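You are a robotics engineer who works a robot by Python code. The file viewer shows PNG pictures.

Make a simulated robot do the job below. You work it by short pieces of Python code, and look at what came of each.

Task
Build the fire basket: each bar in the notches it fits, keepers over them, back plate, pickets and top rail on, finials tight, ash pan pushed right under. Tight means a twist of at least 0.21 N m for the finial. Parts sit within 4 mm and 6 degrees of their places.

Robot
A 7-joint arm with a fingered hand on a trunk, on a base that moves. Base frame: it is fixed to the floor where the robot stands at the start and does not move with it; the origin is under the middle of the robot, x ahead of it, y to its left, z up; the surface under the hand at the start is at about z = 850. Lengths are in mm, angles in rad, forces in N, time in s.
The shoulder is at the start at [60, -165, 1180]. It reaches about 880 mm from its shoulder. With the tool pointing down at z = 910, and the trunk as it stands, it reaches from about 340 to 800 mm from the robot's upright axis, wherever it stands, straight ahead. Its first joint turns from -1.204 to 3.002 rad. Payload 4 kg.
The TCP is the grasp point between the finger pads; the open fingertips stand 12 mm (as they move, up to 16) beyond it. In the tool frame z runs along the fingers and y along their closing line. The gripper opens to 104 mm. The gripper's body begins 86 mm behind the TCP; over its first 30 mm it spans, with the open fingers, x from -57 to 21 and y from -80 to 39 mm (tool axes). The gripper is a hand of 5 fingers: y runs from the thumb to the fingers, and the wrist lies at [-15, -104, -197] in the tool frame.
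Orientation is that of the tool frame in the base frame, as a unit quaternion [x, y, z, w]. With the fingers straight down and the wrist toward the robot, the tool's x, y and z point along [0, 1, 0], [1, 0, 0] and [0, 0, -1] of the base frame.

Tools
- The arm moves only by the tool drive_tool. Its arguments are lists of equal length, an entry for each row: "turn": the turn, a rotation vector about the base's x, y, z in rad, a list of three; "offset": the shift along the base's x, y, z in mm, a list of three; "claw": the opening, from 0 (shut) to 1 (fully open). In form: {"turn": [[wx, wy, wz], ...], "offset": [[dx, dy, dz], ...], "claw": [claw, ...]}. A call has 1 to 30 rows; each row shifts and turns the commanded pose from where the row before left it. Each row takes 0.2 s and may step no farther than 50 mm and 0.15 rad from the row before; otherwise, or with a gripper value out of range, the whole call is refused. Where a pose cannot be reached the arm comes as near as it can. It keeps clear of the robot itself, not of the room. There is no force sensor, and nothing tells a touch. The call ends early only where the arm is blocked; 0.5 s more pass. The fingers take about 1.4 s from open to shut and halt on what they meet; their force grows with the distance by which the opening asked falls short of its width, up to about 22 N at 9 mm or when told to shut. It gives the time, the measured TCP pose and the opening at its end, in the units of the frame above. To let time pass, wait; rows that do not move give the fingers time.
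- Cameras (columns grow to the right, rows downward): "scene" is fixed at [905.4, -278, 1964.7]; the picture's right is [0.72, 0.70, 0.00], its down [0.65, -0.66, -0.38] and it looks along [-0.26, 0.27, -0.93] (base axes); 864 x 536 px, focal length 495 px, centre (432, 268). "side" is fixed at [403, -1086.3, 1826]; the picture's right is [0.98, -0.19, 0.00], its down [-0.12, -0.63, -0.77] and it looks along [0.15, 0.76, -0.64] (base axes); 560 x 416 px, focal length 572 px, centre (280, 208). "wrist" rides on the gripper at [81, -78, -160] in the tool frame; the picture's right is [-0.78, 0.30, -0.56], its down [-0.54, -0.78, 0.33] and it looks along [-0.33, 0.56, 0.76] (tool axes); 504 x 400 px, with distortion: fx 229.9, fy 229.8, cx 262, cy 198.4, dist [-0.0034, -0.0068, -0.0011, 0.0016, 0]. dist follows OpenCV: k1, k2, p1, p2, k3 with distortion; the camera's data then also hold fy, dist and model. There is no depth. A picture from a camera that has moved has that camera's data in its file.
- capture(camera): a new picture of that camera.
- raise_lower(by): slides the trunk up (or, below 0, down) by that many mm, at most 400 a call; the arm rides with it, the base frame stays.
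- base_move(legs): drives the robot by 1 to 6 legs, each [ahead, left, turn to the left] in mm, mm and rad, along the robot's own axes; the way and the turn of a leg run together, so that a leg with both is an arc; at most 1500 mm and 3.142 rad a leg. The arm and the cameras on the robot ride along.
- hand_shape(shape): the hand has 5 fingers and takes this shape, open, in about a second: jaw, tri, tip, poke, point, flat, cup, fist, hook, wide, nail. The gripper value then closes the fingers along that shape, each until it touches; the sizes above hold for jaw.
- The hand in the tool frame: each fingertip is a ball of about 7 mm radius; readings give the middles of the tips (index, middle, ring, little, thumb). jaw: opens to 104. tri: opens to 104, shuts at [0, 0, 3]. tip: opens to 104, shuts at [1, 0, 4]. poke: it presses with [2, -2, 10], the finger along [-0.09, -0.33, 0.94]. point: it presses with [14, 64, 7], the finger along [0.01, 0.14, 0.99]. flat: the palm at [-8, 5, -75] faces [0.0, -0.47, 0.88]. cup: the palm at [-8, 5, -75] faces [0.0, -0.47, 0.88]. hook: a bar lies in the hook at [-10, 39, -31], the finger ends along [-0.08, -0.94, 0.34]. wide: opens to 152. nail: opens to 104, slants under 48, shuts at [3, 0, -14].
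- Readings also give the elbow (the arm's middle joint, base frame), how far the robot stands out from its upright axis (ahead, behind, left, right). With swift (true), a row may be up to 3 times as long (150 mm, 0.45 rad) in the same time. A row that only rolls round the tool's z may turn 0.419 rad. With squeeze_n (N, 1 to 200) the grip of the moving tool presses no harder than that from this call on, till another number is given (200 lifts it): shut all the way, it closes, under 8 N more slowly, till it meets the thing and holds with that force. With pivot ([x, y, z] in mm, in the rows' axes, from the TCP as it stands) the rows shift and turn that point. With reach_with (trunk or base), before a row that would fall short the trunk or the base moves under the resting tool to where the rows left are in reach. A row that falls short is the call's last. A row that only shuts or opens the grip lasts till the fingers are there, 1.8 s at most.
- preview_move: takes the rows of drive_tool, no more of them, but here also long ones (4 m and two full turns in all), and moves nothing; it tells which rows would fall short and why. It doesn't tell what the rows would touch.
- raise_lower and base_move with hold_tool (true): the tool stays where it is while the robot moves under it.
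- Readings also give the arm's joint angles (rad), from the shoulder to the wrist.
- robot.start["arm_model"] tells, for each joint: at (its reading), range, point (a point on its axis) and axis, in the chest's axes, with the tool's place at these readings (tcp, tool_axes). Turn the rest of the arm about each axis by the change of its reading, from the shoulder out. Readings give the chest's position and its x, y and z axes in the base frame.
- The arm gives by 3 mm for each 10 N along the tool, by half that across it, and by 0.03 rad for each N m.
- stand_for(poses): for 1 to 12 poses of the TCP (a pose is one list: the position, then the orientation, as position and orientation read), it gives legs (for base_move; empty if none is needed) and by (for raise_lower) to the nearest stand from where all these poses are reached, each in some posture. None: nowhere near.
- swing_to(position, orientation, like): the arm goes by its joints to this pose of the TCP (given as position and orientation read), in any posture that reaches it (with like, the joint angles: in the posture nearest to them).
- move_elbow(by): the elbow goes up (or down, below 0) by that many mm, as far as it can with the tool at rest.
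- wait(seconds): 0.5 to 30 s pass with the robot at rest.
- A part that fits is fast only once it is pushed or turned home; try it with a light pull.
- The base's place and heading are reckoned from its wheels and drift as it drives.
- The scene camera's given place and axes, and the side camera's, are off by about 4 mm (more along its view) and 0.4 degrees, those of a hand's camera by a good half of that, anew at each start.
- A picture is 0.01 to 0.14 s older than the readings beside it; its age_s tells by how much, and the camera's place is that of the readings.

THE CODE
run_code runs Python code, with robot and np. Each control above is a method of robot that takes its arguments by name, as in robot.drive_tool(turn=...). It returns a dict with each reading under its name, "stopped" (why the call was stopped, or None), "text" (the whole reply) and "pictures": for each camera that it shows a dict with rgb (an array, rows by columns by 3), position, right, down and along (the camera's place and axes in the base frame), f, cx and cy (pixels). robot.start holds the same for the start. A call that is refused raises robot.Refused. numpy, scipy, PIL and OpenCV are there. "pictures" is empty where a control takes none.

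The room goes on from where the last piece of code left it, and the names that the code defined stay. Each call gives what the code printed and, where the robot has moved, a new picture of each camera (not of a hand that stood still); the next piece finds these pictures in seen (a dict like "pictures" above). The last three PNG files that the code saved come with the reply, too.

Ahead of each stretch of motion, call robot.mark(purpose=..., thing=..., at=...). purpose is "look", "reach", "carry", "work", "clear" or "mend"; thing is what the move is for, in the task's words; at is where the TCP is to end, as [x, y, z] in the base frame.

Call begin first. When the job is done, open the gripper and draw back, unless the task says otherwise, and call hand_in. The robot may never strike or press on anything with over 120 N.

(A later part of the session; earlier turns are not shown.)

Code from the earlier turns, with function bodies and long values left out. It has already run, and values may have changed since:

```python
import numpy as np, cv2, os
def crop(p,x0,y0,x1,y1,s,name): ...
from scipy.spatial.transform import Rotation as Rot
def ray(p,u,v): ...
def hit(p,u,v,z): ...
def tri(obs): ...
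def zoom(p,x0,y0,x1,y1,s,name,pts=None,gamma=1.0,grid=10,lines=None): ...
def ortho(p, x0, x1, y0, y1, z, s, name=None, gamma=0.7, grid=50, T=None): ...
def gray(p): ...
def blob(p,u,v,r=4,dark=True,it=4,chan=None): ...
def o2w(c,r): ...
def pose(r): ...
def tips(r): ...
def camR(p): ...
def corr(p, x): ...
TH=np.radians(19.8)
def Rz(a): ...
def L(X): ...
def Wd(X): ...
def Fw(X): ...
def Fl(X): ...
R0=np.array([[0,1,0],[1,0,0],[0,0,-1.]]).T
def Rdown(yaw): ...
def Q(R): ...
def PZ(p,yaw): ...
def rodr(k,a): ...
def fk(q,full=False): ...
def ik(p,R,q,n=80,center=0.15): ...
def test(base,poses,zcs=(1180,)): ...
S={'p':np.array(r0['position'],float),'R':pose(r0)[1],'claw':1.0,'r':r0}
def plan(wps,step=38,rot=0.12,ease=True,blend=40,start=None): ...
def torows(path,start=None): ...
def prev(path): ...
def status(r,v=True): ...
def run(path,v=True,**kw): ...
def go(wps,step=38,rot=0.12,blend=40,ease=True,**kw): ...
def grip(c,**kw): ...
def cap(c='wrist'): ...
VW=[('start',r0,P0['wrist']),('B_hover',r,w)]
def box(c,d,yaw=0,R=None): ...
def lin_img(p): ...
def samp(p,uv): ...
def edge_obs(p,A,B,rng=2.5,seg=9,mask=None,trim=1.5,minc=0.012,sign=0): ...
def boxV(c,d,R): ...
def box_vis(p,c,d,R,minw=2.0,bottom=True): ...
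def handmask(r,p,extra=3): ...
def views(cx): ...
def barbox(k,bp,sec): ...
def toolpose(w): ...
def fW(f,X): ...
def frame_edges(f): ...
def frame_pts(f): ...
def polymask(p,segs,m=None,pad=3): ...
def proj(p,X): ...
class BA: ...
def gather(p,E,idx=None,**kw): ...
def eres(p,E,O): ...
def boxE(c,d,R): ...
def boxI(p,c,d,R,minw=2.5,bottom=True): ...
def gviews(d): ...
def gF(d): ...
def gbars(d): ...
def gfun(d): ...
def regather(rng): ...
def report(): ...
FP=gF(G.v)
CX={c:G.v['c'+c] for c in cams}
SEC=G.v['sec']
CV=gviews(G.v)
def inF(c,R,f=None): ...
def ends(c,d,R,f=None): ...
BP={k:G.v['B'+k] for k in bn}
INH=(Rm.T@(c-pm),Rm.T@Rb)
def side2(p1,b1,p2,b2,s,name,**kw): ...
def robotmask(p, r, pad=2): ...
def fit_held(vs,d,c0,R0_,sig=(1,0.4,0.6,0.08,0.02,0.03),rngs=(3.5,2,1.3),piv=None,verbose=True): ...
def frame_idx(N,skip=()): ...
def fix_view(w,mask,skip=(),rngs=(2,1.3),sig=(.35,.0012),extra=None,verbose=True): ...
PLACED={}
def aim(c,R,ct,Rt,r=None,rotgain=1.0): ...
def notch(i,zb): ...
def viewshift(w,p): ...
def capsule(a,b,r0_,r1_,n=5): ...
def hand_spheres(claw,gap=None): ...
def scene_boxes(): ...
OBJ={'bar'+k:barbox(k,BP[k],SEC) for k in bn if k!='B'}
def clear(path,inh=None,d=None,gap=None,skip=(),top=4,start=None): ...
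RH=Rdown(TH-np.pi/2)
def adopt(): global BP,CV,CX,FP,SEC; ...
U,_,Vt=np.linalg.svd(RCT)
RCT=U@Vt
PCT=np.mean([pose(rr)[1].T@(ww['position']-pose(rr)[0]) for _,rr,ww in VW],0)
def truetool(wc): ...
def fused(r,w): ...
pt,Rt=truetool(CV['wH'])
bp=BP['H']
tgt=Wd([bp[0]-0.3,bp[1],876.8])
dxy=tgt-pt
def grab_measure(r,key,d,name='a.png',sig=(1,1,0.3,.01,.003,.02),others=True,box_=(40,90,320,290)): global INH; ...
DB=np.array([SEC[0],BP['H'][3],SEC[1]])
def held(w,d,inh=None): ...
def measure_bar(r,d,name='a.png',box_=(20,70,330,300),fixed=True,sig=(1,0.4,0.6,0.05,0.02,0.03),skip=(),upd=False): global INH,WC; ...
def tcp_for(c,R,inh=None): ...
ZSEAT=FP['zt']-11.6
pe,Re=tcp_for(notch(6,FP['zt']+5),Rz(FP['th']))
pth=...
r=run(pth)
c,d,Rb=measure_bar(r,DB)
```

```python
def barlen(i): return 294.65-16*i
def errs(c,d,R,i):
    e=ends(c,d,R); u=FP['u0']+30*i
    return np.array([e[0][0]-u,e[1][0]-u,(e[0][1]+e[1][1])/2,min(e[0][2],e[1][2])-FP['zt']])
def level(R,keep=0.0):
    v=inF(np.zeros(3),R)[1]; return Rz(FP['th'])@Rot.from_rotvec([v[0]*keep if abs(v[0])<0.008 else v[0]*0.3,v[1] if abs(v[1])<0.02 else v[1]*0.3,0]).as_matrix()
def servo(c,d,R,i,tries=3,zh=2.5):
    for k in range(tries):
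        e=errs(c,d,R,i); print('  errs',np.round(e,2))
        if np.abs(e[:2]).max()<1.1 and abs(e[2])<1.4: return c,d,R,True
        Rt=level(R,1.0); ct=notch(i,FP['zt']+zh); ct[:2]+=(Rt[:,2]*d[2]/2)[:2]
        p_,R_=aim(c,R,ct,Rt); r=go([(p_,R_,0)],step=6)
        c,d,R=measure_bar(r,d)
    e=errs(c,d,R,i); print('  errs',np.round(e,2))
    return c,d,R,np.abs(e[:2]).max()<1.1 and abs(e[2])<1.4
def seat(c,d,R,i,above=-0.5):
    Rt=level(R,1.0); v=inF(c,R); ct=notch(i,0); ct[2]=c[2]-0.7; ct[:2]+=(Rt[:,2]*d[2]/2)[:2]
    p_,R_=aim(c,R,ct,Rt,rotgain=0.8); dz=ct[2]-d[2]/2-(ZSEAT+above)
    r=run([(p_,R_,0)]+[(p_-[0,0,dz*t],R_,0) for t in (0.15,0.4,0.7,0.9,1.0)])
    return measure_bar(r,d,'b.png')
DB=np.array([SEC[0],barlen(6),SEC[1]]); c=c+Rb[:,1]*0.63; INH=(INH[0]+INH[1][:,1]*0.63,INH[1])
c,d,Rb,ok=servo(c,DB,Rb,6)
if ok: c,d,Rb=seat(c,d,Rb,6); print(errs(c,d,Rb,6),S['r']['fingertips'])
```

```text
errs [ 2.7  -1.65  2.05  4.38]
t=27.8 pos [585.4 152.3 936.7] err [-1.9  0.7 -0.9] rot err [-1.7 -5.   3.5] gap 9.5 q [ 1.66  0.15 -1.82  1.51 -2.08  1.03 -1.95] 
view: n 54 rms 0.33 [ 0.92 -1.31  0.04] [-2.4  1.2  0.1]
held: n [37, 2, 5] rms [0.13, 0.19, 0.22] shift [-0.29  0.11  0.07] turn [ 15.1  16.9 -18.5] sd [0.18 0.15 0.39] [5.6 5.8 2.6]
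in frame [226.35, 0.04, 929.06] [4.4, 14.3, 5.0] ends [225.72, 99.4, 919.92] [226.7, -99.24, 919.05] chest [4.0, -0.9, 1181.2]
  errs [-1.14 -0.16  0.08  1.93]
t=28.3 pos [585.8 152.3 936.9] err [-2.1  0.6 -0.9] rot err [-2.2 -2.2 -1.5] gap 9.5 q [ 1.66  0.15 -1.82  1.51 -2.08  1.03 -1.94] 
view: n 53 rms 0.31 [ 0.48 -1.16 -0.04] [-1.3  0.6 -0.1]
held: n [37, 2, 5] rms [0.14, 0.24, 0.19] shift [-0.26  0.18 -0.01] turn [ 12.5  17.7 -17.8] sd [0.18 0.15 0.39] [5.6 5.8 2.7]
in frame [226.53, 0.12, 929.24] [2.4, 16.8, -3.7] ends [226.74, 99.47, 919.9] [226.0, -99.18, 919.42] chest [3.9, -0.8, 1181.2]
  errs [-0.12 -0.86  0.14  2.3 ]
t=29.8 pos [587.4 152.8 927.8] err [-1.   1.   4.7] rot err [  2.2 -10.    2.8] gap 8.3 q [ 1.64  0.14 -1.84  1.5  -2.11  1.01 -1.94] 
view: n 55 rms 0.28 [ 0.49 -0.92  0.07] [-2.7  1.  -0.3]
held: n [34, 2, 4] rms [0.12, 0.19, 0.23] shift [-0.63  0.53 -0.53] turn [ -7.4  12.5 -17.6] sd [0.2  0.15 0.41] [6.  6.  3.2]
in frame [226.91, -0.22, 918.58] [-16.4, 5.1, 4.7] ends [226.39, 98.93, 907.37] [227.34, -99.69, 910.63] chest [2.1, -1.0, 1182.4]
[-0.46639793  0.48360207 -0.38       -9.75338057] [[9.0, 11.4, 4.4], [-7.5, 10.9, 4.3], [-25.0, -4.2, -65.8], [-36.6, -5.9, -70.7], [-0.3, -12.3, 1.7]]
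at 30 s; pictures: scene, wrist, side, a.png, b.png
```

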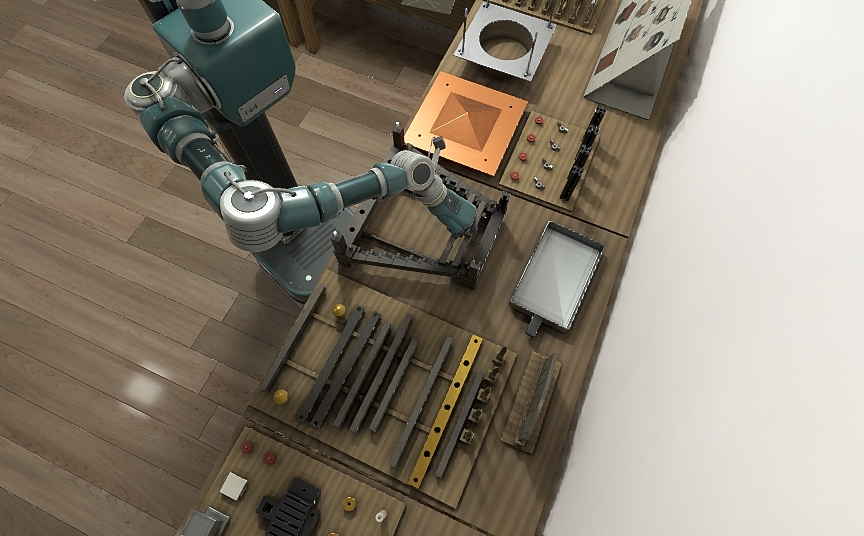

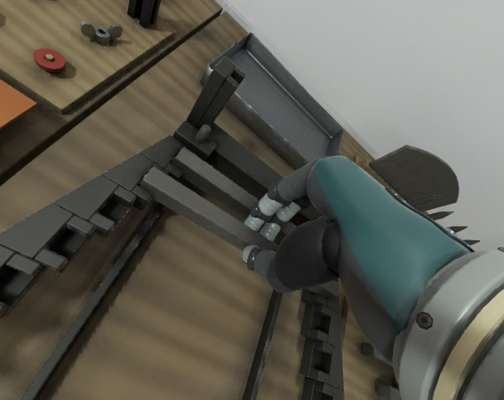

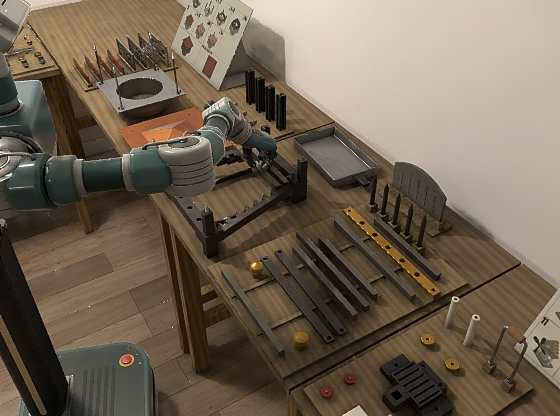

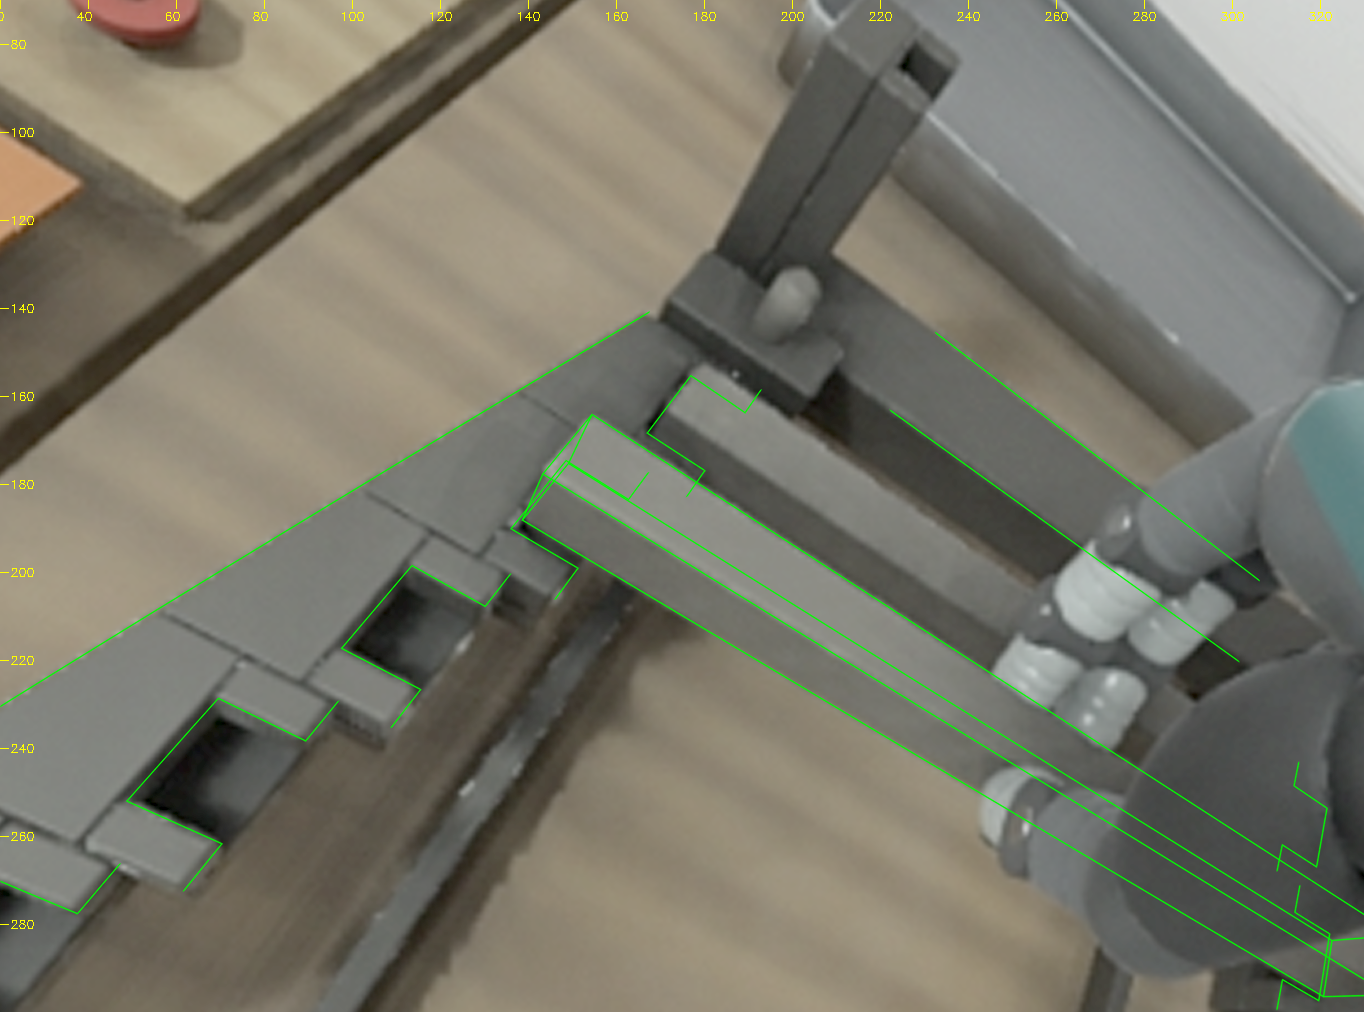

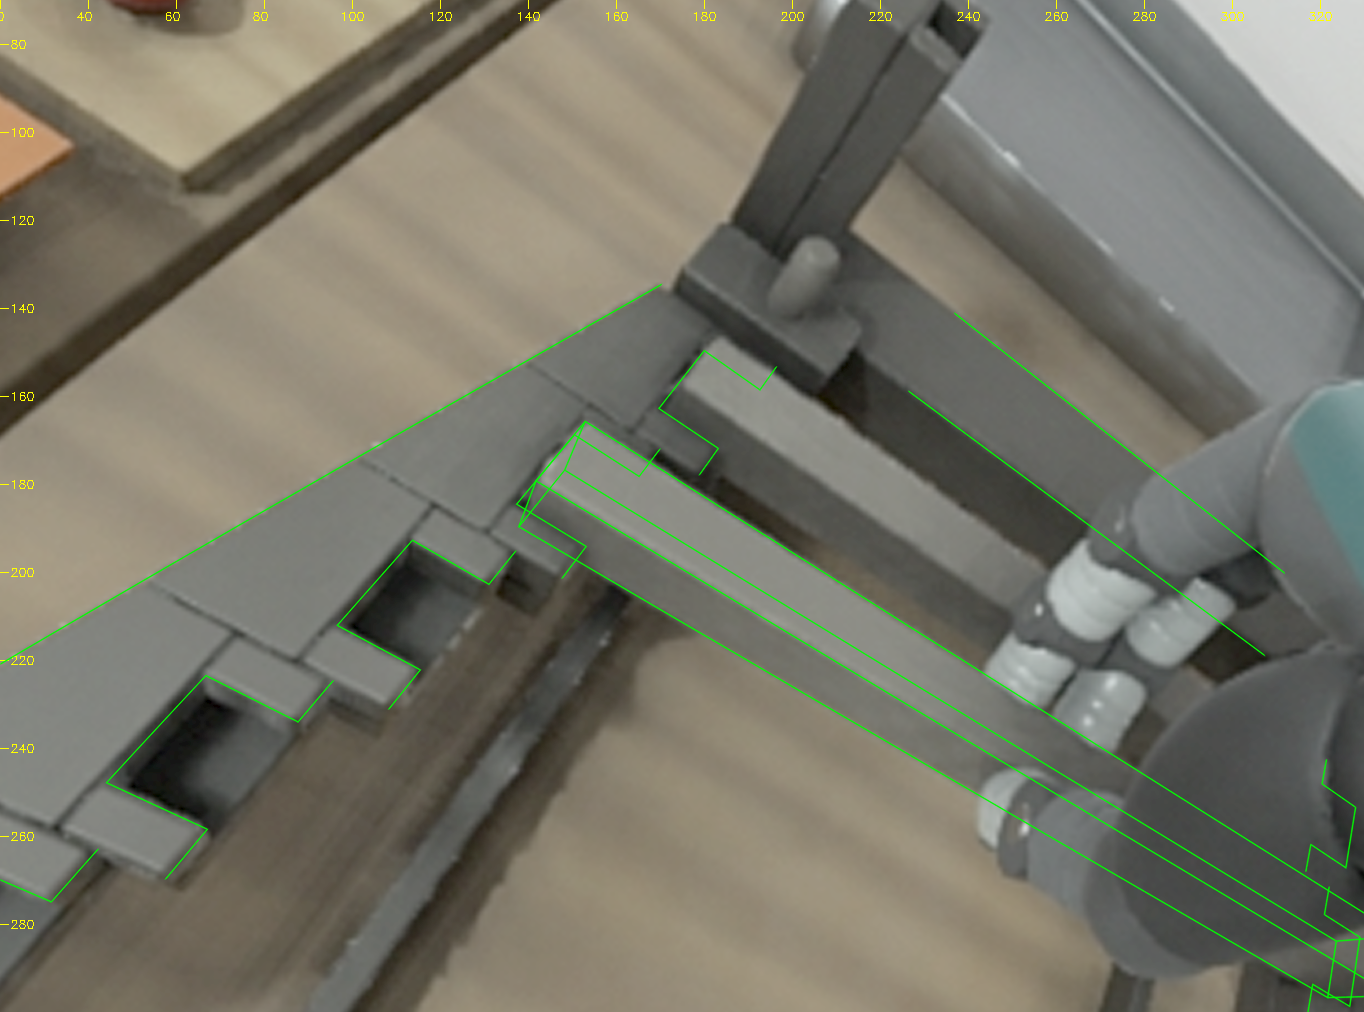

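```python
wl=VW[-1][2]
zoom(WC,30,150,200,280,8,'a.png',gamma=0.5,grid=10)
wg=[v for v in VW if v[0]=='g'][-1][2]
zoom(wg,0,300,250,400,5.6,'b.png',gamma=0.45,grid=10)
sc=corr(seen['scene'],CX['scene']); sd_=corr(seen['side'],CX['side'])
side2(sc,(425,235,485,285),sd_,(250,150,310,200),12,'c.png',gamma=0.6)
```

```text
at 30 s; pictures: a.png, b.png, c.png
```

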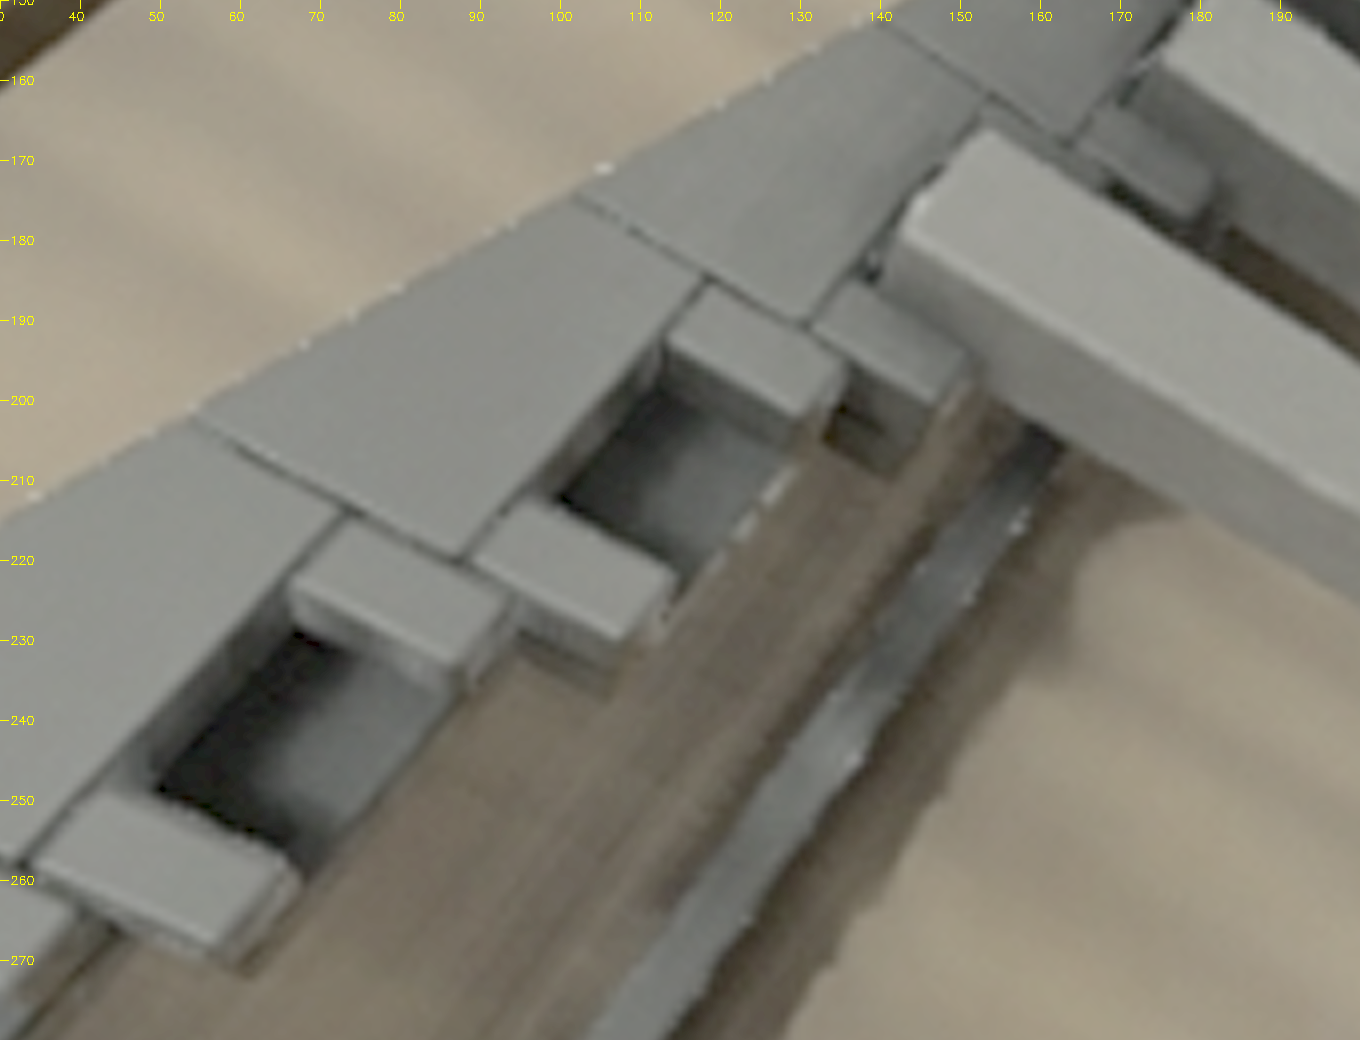

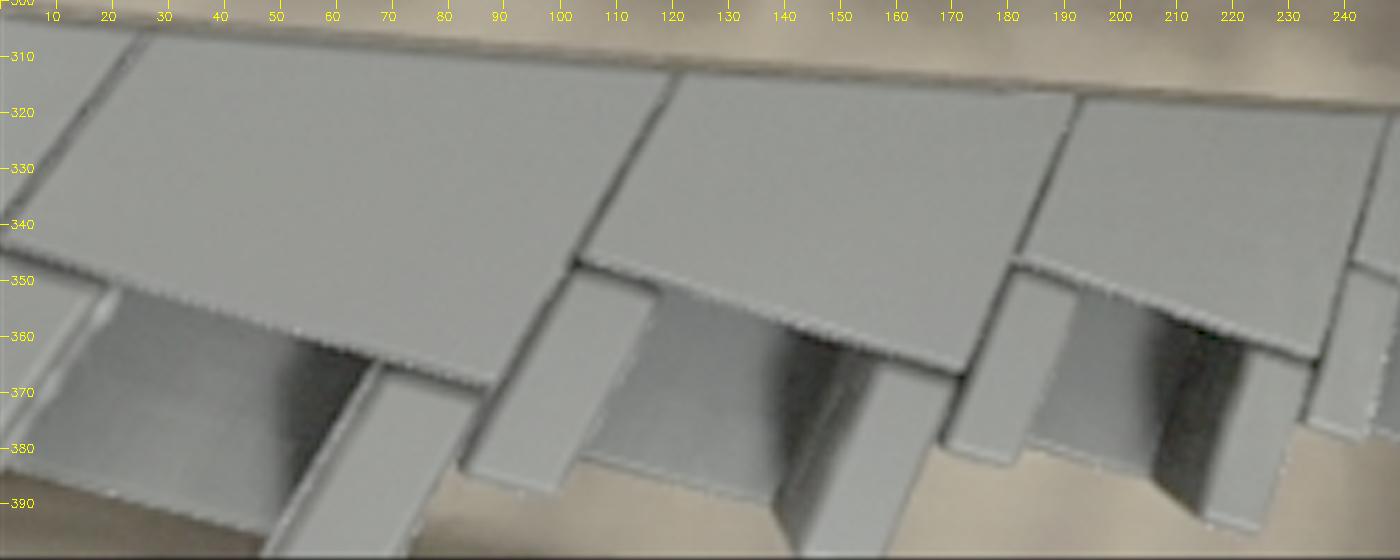

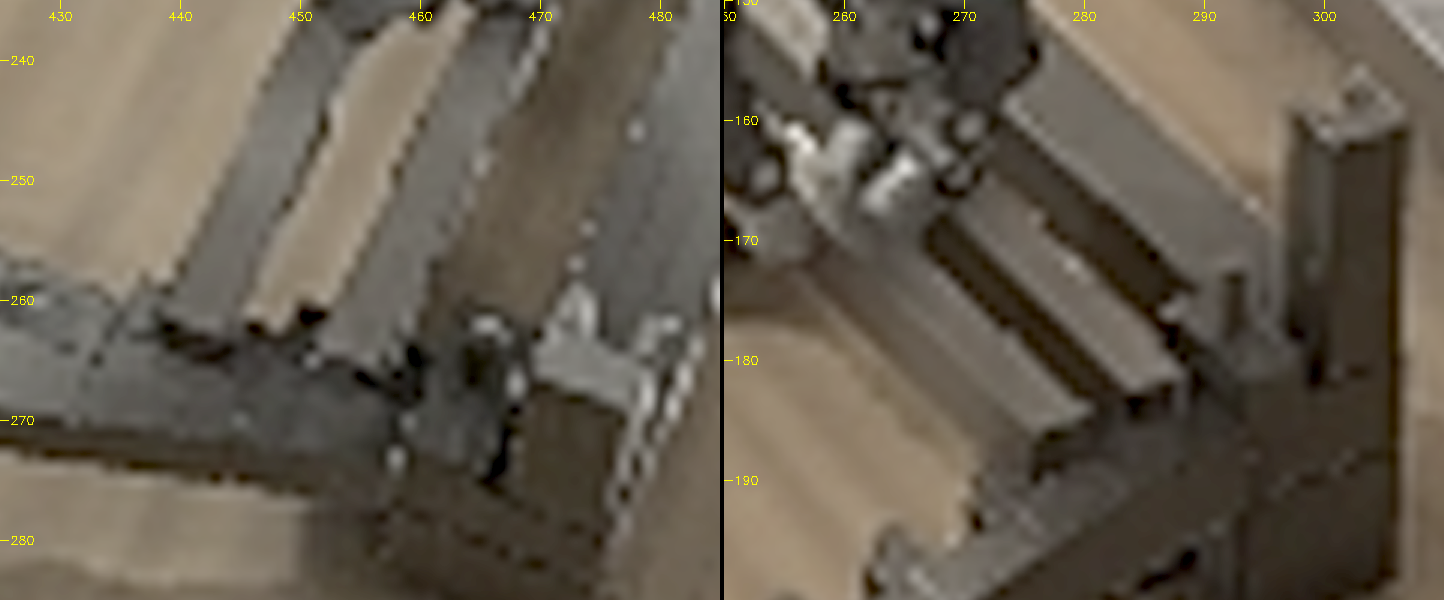

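```python
def tool_hit(wc,uv,x):
    pm,Rm=truetool(wc); o,dd=ray(wc,*uv); o=Rm.T@(o-pm); dd=Rm.T@dd
    return o+dd*(x-o[0])/dd[0]
zoom(WC,235,170,315,285,11,'a.png',gamma=0.6,grid=10)
for nm,uv,x in (('DIP cap',(256.5,208),15.5),('DIP mid',(262,213),8.5),('PIP cap',(274,189),16),('tip',(250,225),9),('thumb IP cap',(250.5,258),8),('thumb tip',(250,253.5),0)):
    print(nm,np.round(tool_hit(WC,uv,x),1))
cB,dB,RB=PLACED['B']
m=polymask(WC,boxV(c,d,Rb),handmask(S['r'],wl),2)
cB2,_,RB2=fit_held([(WC,m,0.3),(sc,robotmask(sc,S['r']),0.3),(sd_,robotmask(sd_,S['r']),0.3)],dB,cB,RB,sig=(1.5,1,2,.02,.01,.01))
print(inF(cB2,RB2),ends(cB2,dB,RB2),FP['zt'])
pm,Rm=truetool(WC); print('B in tool',Rm.T@(cB2+[0,0,SEC[1]/2]-pm),'H in tool',Rm.T@(c+[0,0,SEC[1]/2]-pm))
```

```text
DIP cap [15.5 20.4 -8.3]
DIP mid [ 8.5 20.  -7. ]
PIP cap [ 16.   31.3 -28.9]
tip [ 9.  11.6  6.9]
thumb IP cap [  8.  -22.6 -13.6]
thumb tip [  0.  -11.7   6.3]
held: n [25, 2, 4] rms [0.11, 0.22, 0.21] shift [0.26 0.04 0.55] turn [  7.7 -15.7   1.5] sd [0.4  0.18 0.63] [6.1 7.8 4.4]
(array([2.57194831e+02, 7.96021505e-02, 9.15653349e+02]), array([ 0.00768468, -0.01574683,  0.00152241])) [array([257.2 ,  91.37, 906.84]), array([257.49, -91.06, 905.44])] 917.1233805675045
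B in tool [-0.10277512 29.29165172  2.71955171] H in tool [ 0.17554667 -0.97739081 -0.37543657]
at 30 s; pictures: a.png
```

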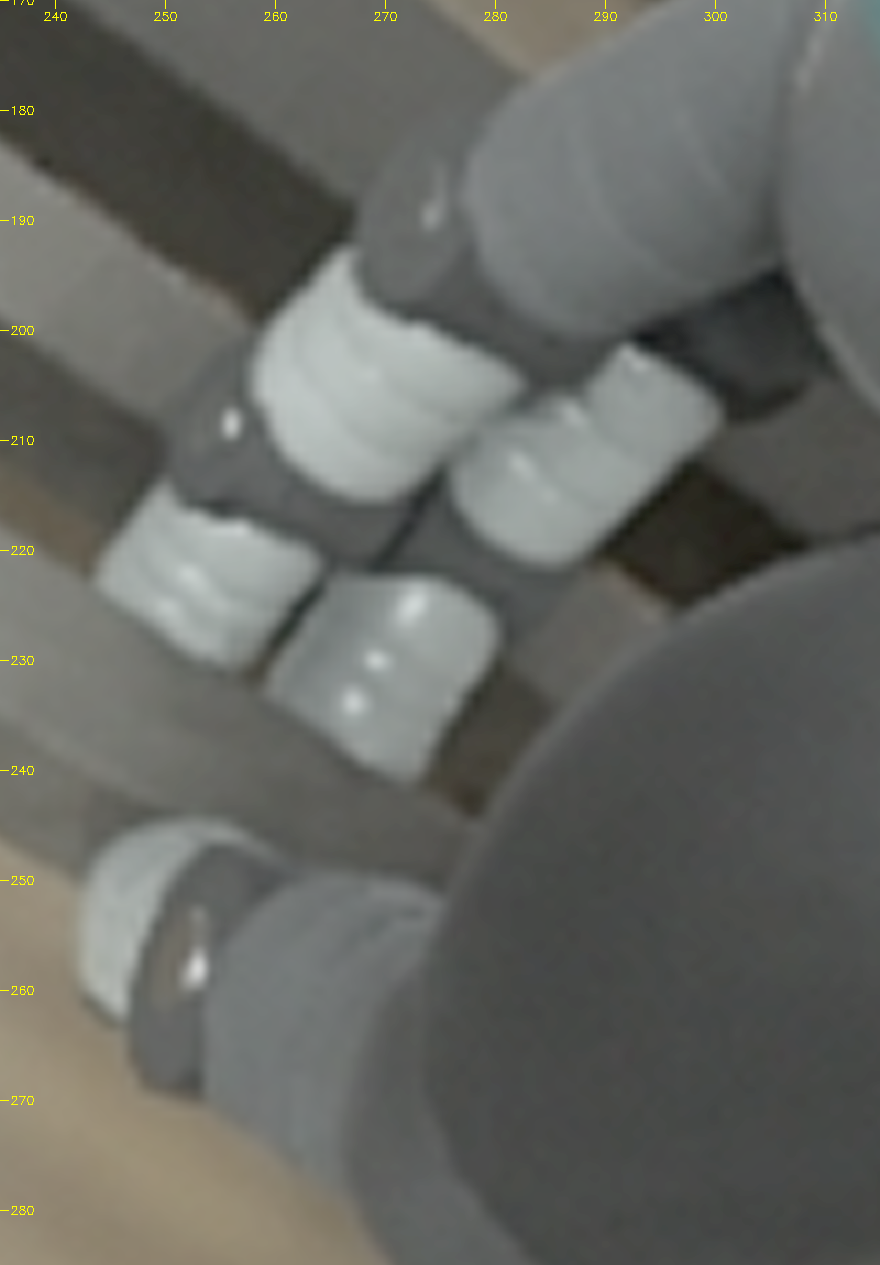

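```python
uF=Rz(FP['th'])[:,0]
ZSEAT=905.8; PLACED['B']=(notch(7,ZSEAT),PLACED['B'][1],Rz(FP['th']))
robot.mark(purpose='clear',thing='second shortest bar',at=(S['p']+[0,0,45]).tolist())
p_=S['p'].copy(); R_=S['R']
r=run([(p_+[0,0,4.5],R_,0.16),(p_+[0,0,6.5]-0.8*uF,R_,0.16),(p_+[0,0,7.5]-0.8*uF,R_,0.16),(p_+[0,0,16]-0.8*uF,R_,0.16),(p_+[0,0,34]-0.8*uF,R_,0.16)])
PLACED['H']=(notch(6,ZSEAT),DB,Rz(FP['th']))
def check_placed(r,keys_,name='a.png',box_=(20,70,330,300)):
    global WC
    w,_=cap(); w=fused(r,w); hm=handmask(r,w); m=hm
    for b_ in PLACED.values(): m=polymask(corr(w,CX['wrist']),boxV(*b_),m,2)
    wc=fix_view(w,m,rngs=(3,2,1.3),sig=(.8,.002)); WC=wc; vs=[(wc,hm,0.3)]; ln=[]
    for cn in ('scene','side'):
        p=corr(cap(cn)[0],CX[cn]); vs.append((p,robotmask(p,r),0.3))
    for k in keys_:
        c,d,R=PLACED[k]; c,d,R=fit_held(vs,d,c,R,sig=(1.5,1,2.5,.02,.015,.008),rngs=(2.5,1.6,1.3))
        print(k,np.round(inF(c,R)[0],1),np.round(inF(c,R)[1]*1000),'ends',*[e.tolist() for e in ends(c,d,R)]); ln+=list(boxE(*PLACED[k]))
    zoom(wc,*box_,4.4,name,gamma=0.6,grid=20,lines=ln)
check_placed(r,['B','H'])
```

```text
t=31.4 pos [587.4 151.4 956.4] err [-0.2 -0.1 -0.7] rot err [ 2.2 -2.8  5.6] gap 15.5 q [ 1.69  0.15 -1.8   1.51 -2.04  1.04 -1.97] 
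view: n 54 rms 0.32 [ 0.21 -0.79 -0.3 ] [-1.6  1.2  0.4]
held: n [28, 3, 6] rms [0.07, 0.13, 0.21] shift [0.82 0.03 0.01] turn [  4.1 -17.2   2.6] sd [0.36 0.18 0.68] [7.4 7.6 4.3]
B [2.578e+02 1.000e-01 9.154e+02] [  4. -17.   3.] ends [257.68, 91.31, 906.25] [258.17, -91.12, 905.5]
held: n [37, 3, 6] rms [0.1, 0.4, 0.09] shift [-0.21 -0.49 -1.16] turn [ -2.8 -12.6   1.5] sd [0.3  0.17 0.73] [6.9 6.1 2.9]
H [ 2.267e+02 -5.000e-01  9.142e+02] [ -3. -13.   1.] ends [226.69, 98.8, 904.36] [226.98, -99.85, 904.92]
at 31 s; pictures: scene, wrist, side, a.png
```

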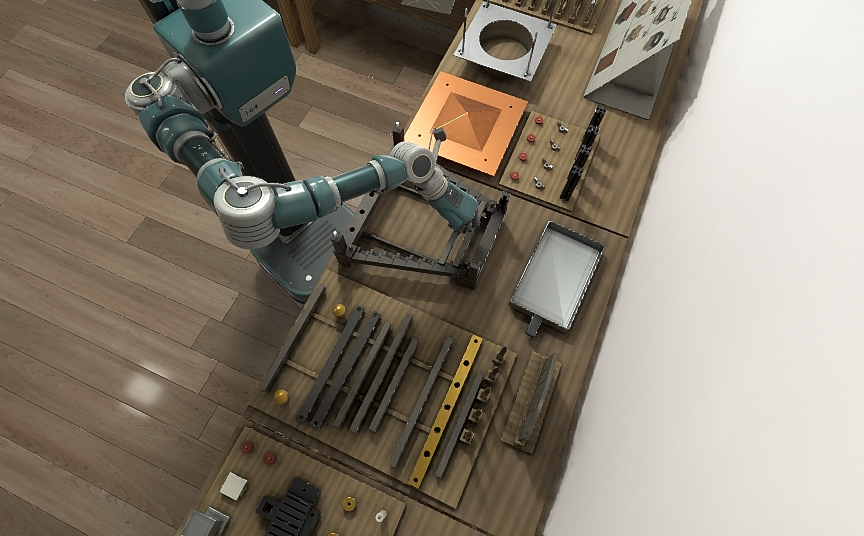

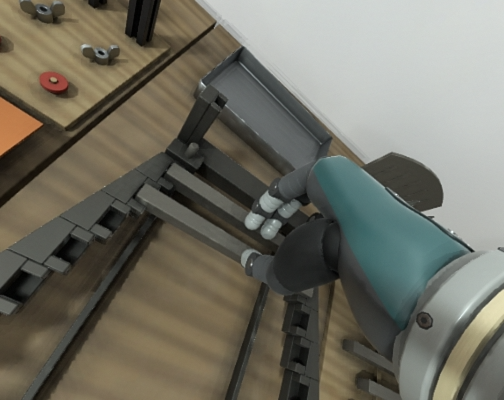

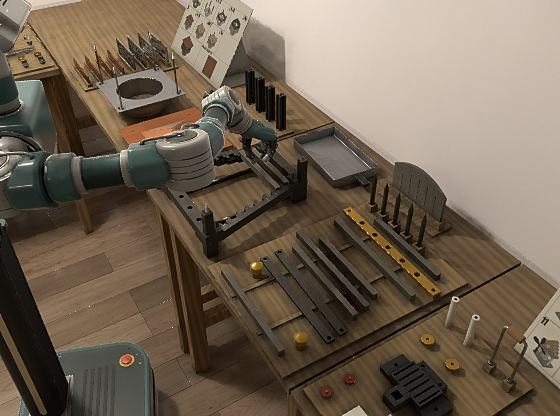

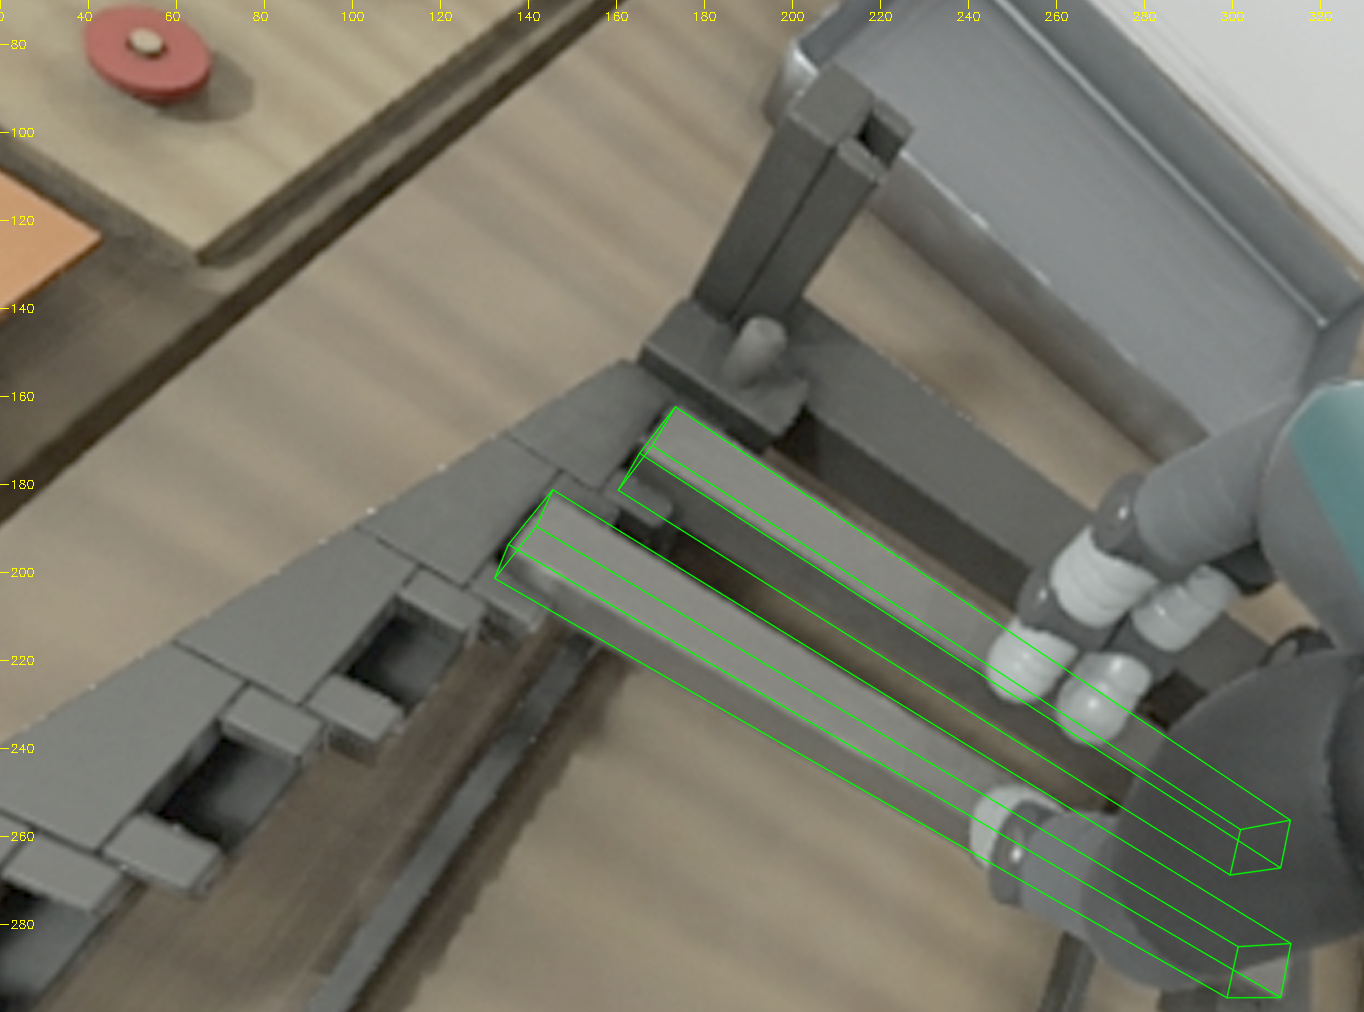

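```python
ZSEAT=905.3
for k,i in (('B',7),('H',6)): PLACED[k]=(notch(i,ZSEAT),PLACED[k][1],Rz(FP['th']))
def hand_spheres(claw,gap=None):
    y=(claw*104 if gap is None else gap)/2+7; H=[]; sl=np.interp(y,[11,60],[9.5,1])
    for x in (8.5,-8.5):
        dip=(x,y+sl,-9-(9.5-sl)*0.4); pip=(x,y*0.62+26,-31)
        H+=capsule((x,y,4),dip,7,7.5,4)+capsule(dip,pip,7.5,8,4)+capsule(pip,(x,28,-80),8,10,5)
    H+=capsule((0,-y,2.3),(0,-y-11,-16),7.3,8,4)+capsule((0,-y-11,-16),(0,-y*0.6-32,-52),8,13,5)+capsule((0,-y*0.6-32,-52),(-2,-48,-95),13,22,4)
    for x in (-27,-44): H+=capsule((x,-6,-55),(x,22,-46),8,8,3)+capsule((x,22,-46),(x,28,-86),8,10,4)
    for x in (-42,-17,8): H+=capsule((x,22,-90),(x,-60,-125),16,18,5)
    H+=capsule((-15,-60,-135),(-15,-104,-197),42,48,4)+[(81,-78,-166,28),(50,-85,-175,18)]
    return np.array(H,float)
NOTCH={'F':0,'D':1,'A':2,'C':3,'G':4,'E':5,'H':6,'B':7}
def slow_end(path,p,R,claw,n=3):
    a=path[-1][0]; return path+[(a+(p-a)*t,R,claw) for t in ((0.5,0.85,1.0) if n==3 else np.linspace(0,1,n+1)[1:])]
def reach_path(k,via,claw=0.2):
    c,d,R=OBJ['bar'+k]; Rg=R@R0; pg=c+[0,0,SEC[1]/2-1.4]
    return slow_end(plan(via+[(pg+[0,0,75],Rg,claw),(pg+[0,0,24],Rg,claw)],blend=45),pg,Rg,claw),pg
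pth,pg=reach_path('A',[(S['p']+Wd([-12,-12,18]),None,0.18),(Wd([520,-260,980]),Rdown(TH),0.22)],0.22)
clear(pth,top=6)
robot.mark(purpose='reach',thing='third longest bar',at=pg.tolist())
r=run(pth)
def look_before_grip(r,key,d,name='a.png',sig=(2,2,0.5,.005,.003,.01),box_=(20,70,330,300),near=()):
    w,_=cap(); w=fused(r,w); hm=handmask(r,w); c,_,R=OBJ[key]; wc=corr(w,CX['wrist'])
    if (R[:,1]@pose(r)[1][:,0])<0: R=R@Rz(np.pi)
    c,d,R=fit_held([(wc,hm,0.3)],d,c,R,sig=sig); pm,Rm=truetool(wc)
    e=Rm.T@(c-pm); print('thing in tool',np.round(e,2),np.round(Rot.from_matrix(R0@Rm.T@R).as_rotvec()*1000,1),r['fingertips'])
    zoom(wc,*box_,4,name,gamma=0.6,grid=20,lines=list(boxE(c,d,R)),pts=tips(r)); return e
DB=np.array([SEC[0],barlen(2),SEC[1]])
e=look_before_grip(r,'barA',DB)
if abs(e[0])<2.5 and abs(e[1])<2.2:
    r=grip(0.0); print(r['fingertips']); grab_measure(r,'barA',DB,box_=(20,70,330,300))
```

```text
clear: hand-barA 4.4@16, hand-table 21.6@17, hand-pH 26.7@0, hand-pB 28.1@0, hand-strR 49.9@2, hand-bpostR 50.5@0 of 18
t=35.5 pos [ 497.5 -286.5  882.8] err [ 0.6 -0.4  0.2] rot err [ 0.5 -2.8 -2.8] gap 22.0 q [ 1.63  1.38 -1.95  2.   -1.99  0.66 -2.68] 
held: n [50] rms [0.23] shift [-0.14  0.71 -0.32] turn [-1.1 -6.3 -1. ] sd [0.21 0.2  0.43] [2.9 3.5 1.6]
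thing in tool [0.61 0.05 9.22] [-0.3 -3.8  1.8] [[9.3, 18.1, 3.7], [-7.8, 18.4, 4.2], [-25.5, -7.3, -54.2], [-36.9, -9.2, -61.6], [0.4, -19.1, 2.4]]
t=37.5 pos [ 497.7 -286.4  882.5] err [ 0.8 -0.3 -0.1] rot err [-0.7 -4.4 -2.8] gap 9.1 q [ 1.63  1.38 -1.95  2.   -1.99  0.66 -2.68] 
[[8.8, 11.1, 3.8], [-7.9, 10.9, 3.1], [-25.1, -7.2, -64.9], [-36.5, -6.8, -69.5], [0.1, -12.6, 2.7]]
held: n [50] rms [0.16] shift [-0.99  0.52 -0.04] turn [ -0.5 -12.4   3.9] sd [0.15 0.18 0.28] [2.8 4.2 1.6]
in hand [ 0.43 -0.94  8.63] [ 1.2 -8.8  7.3]
at 38 s; pictures: scene, wrist, side, a.png
```

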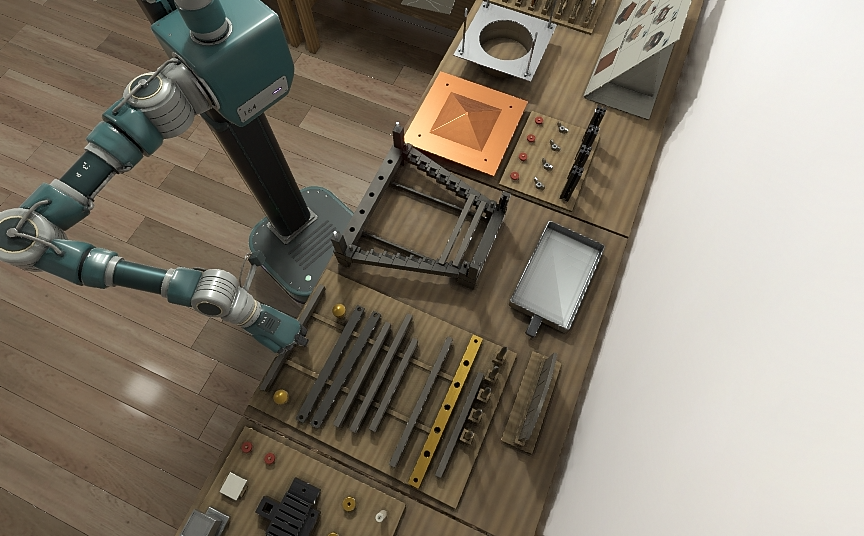

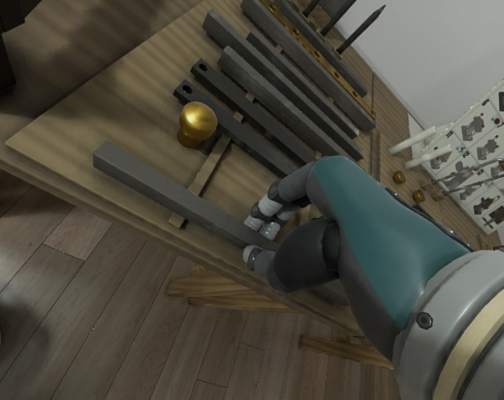

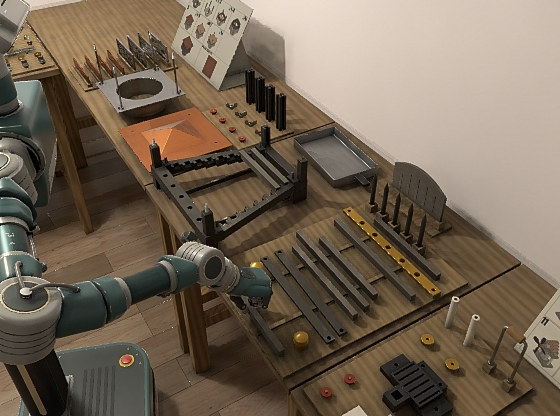

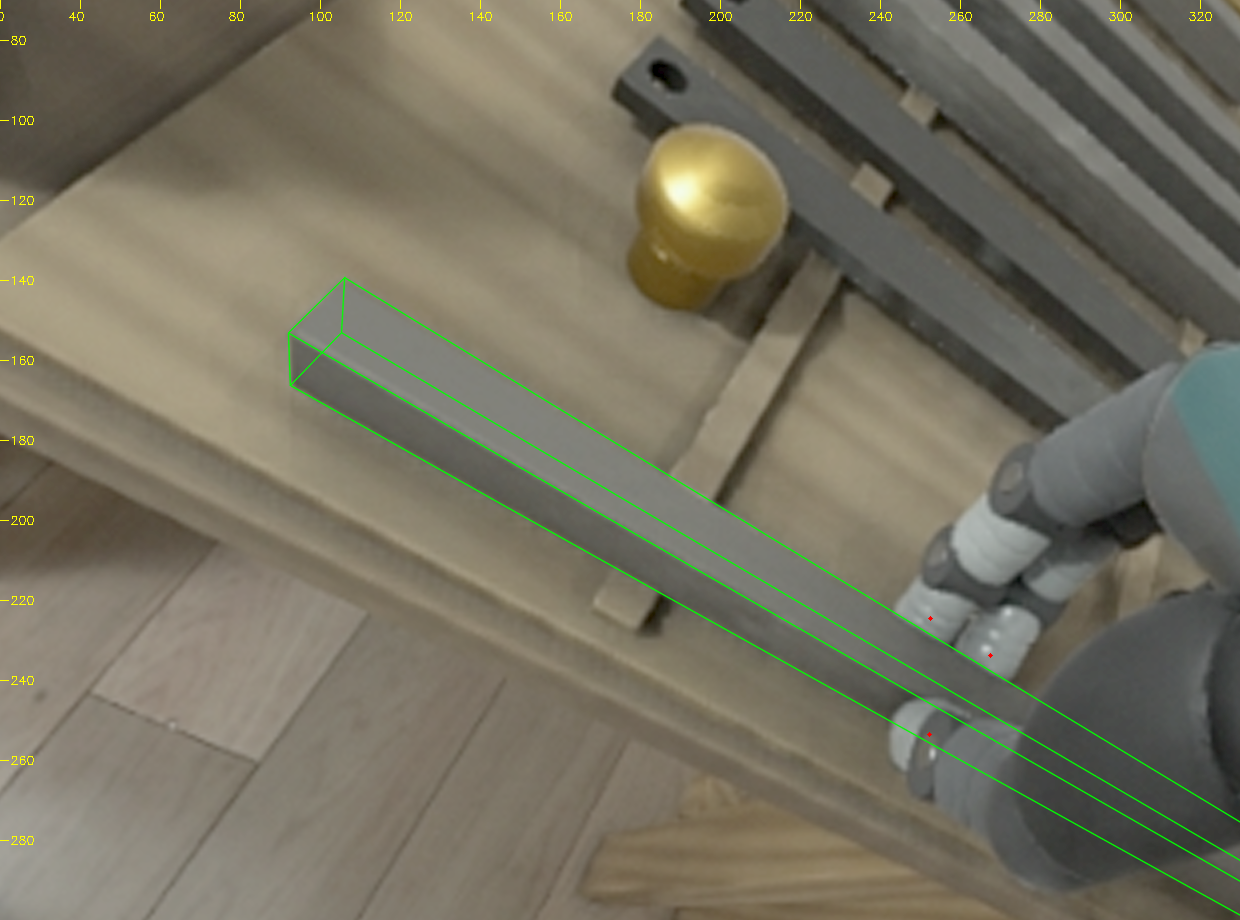

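```python
def carry_path(i,via,zh=5):
    pe,Re=tcp_for(notch(i,FP['zt']+zh),Rz(FP['th']))
    via=[(v[0],Re if v[1] is True else v[1],0) for v in via]
    pth=plan(via+[(pe+Wd([0,-45,33]),Re,0),(pe+[0,0,30],Re,0),(pe+[0,0,10],Re,0)],step=34,rot=0.11,blend=45)
    return slow_end(pth,pe,Re,0,2),pe
del OBJ['barA']
pth,pe=carry_path(2,[(S['p']+[0,0,65],None),(Wd([486,-380,975]),True)])
cl=clear(pth,INH,DB,gap=9,top=7)
robot.mark(purpose='carry',thing='third longest bar',at=(pe-[0,0,16]).tolist())
if cl>4:
    r=run(pth); print(r['fingertips'])
    c,d,Rb=measure_bar(r,DB)
    c,d,Rb,ok=servo(c,DB,Rb,2)
    if ok: c,d,Rb=seat(c,d,Rb,2,above=0.3); print(errs(c,d,Rb,2),S['r']['fingertips'])
```

```text
clear: held-strL 6.1@18, held-strR 6.1@18, held-table 20.2@0, held-fin2 25.8@1, hand-table 27.6@0, held-roof 33.0@18, held-fin1 42.2@3 of 19
t=41.8 pos [475.3 110.9 941.9] err [-0.6  0.7  1.6] rot err [ 0.4 -2.7  4.3] gap 8.6 q [ 1.71  0.3  -1.84  1.99 -2.2   1.21 -1.63] 
[[8.8, 11.1, 3.8], [-8.2, 10.6, 3.5], [-25.7, -3.4, -66.2], [-36.0, -5.1, -71.3], [0.1, -12.6, 2.7]]
view: n 97 rms 0.40 [ 0.62 -1.48  0.61] [-5.3 -2.  -2.6]
held: n [48, 4, 7] rms [0.16, 0.24, 0.52] shift [ 0.05  0.12 -0.28] turn [ 8.1 25.1 35.9] sd [0.16 0.22 0.36] [4.1 4.8 1.8]
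in frame [107.16, 1.51, 932.37] [5.3, 28.8, 39.5] ends [101.71, 132.78, 923.57] [112.07, -129.66, 922.03] chest [3.8, -1.4, 1179.7]
  errs [-5.15  5.21  1.56  4.91]
t=43.1 pos [474.5 107.9 937.8] err [-1.5 -0.6  0.6] rot err [-0.5 -3.  -0.5] gap 8.5 q [ 1.7   0.3  -1.84  2.   -2.24  1.24 -1.57] 
view: n 102 rms 0.38 [ 0.19 -1.76  0.42] [-5.1 -1.5 -2.7]
held: n [51, 5, 7] rms [0.21, 0.26, 0.4] shift [-0.19  0.12 -0.11] turn [ 6.1 23.7 16.8] sd [0.15 0.21 0.35] [3.9 4.8 1.7]
in frame [106.46, -1.12, 928.45] [2.9, 7.7, -24.0] ends [109.54, 130.19, 919.24] [103.24, -132.38, 918.51] chest [3.7, -1.4, 1179.7]
  errs [ 2.68 -3.62 -1.09  1.39]
t=44.4 pos [475.4 109.3 939.4] err [-0.7 -0.4  1.5] rot err [ 0.   1.4 -0.1] gap 8.5 q [ 1.7   0.3  -1.84  2.   -2.23  1.22 -1.59] 
view: n 98 rms 0.49 [ 0.18 -1.23  0.73] [-4.5 -1.8 -2.7]
held: n [51, 5, 7] rms [0.24, 0.2, 0.46] shift [-0.17  0.34 -0.21] turn [ 6.8 23.5 14.5] sd [0.15 0.21 0.34] [3.8 4.7 1.7]
in frame [106.69, 0.27, 929.65] [5.6, 8.9, -0.1] ends [106.62, 131.65, 920.8] [106.59, -131.0, 919.34] chest [3.7, -1.5, 1179.7]
  errs [-0.24 -0.27  0.33  2.22]
t=45.7 pos [474.4 109.4 924.3] err [-2.  -0.1  0.9] rot err [ 0.   1.4 -0.2] gap 8.6 q [ 1.68  0.3  -1.86  1.99 -2.27  1.21 -1.58] 
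view: n 89 rms 0.47 [ 2.02  0.03 -0.66] [-2.8 -5.1  2.2]
held: n [47, 5, 7] rms [0.2, 0.71, 0.47] shift [ 0.22 -0.04 -0.62] turn [ 4.5 15.8 22. ] sd [0.17 0.21 0.39] [3.7 5.2 1.8]
in frame [105.66, -1.06, 915.54] [9.2, 0.6, 6.1] ends [104.86, 130.35, 907.18] [106.45, -132.28, 904.75] chest [3.8, -1.3, 1179.7]
[ -1.99639793  -0.40639793  -0.965      -12.37338057] [[8.8, 11.1, 3.8], [-8.2, 10.6, 3.5], [-25.7, -3.4, -66.2], [-36.0, -5.1, -71.3], [0.1, -12.6, 2.7]]
at 46 s; pictures: scene, wrist, side, a.png, b.png
```

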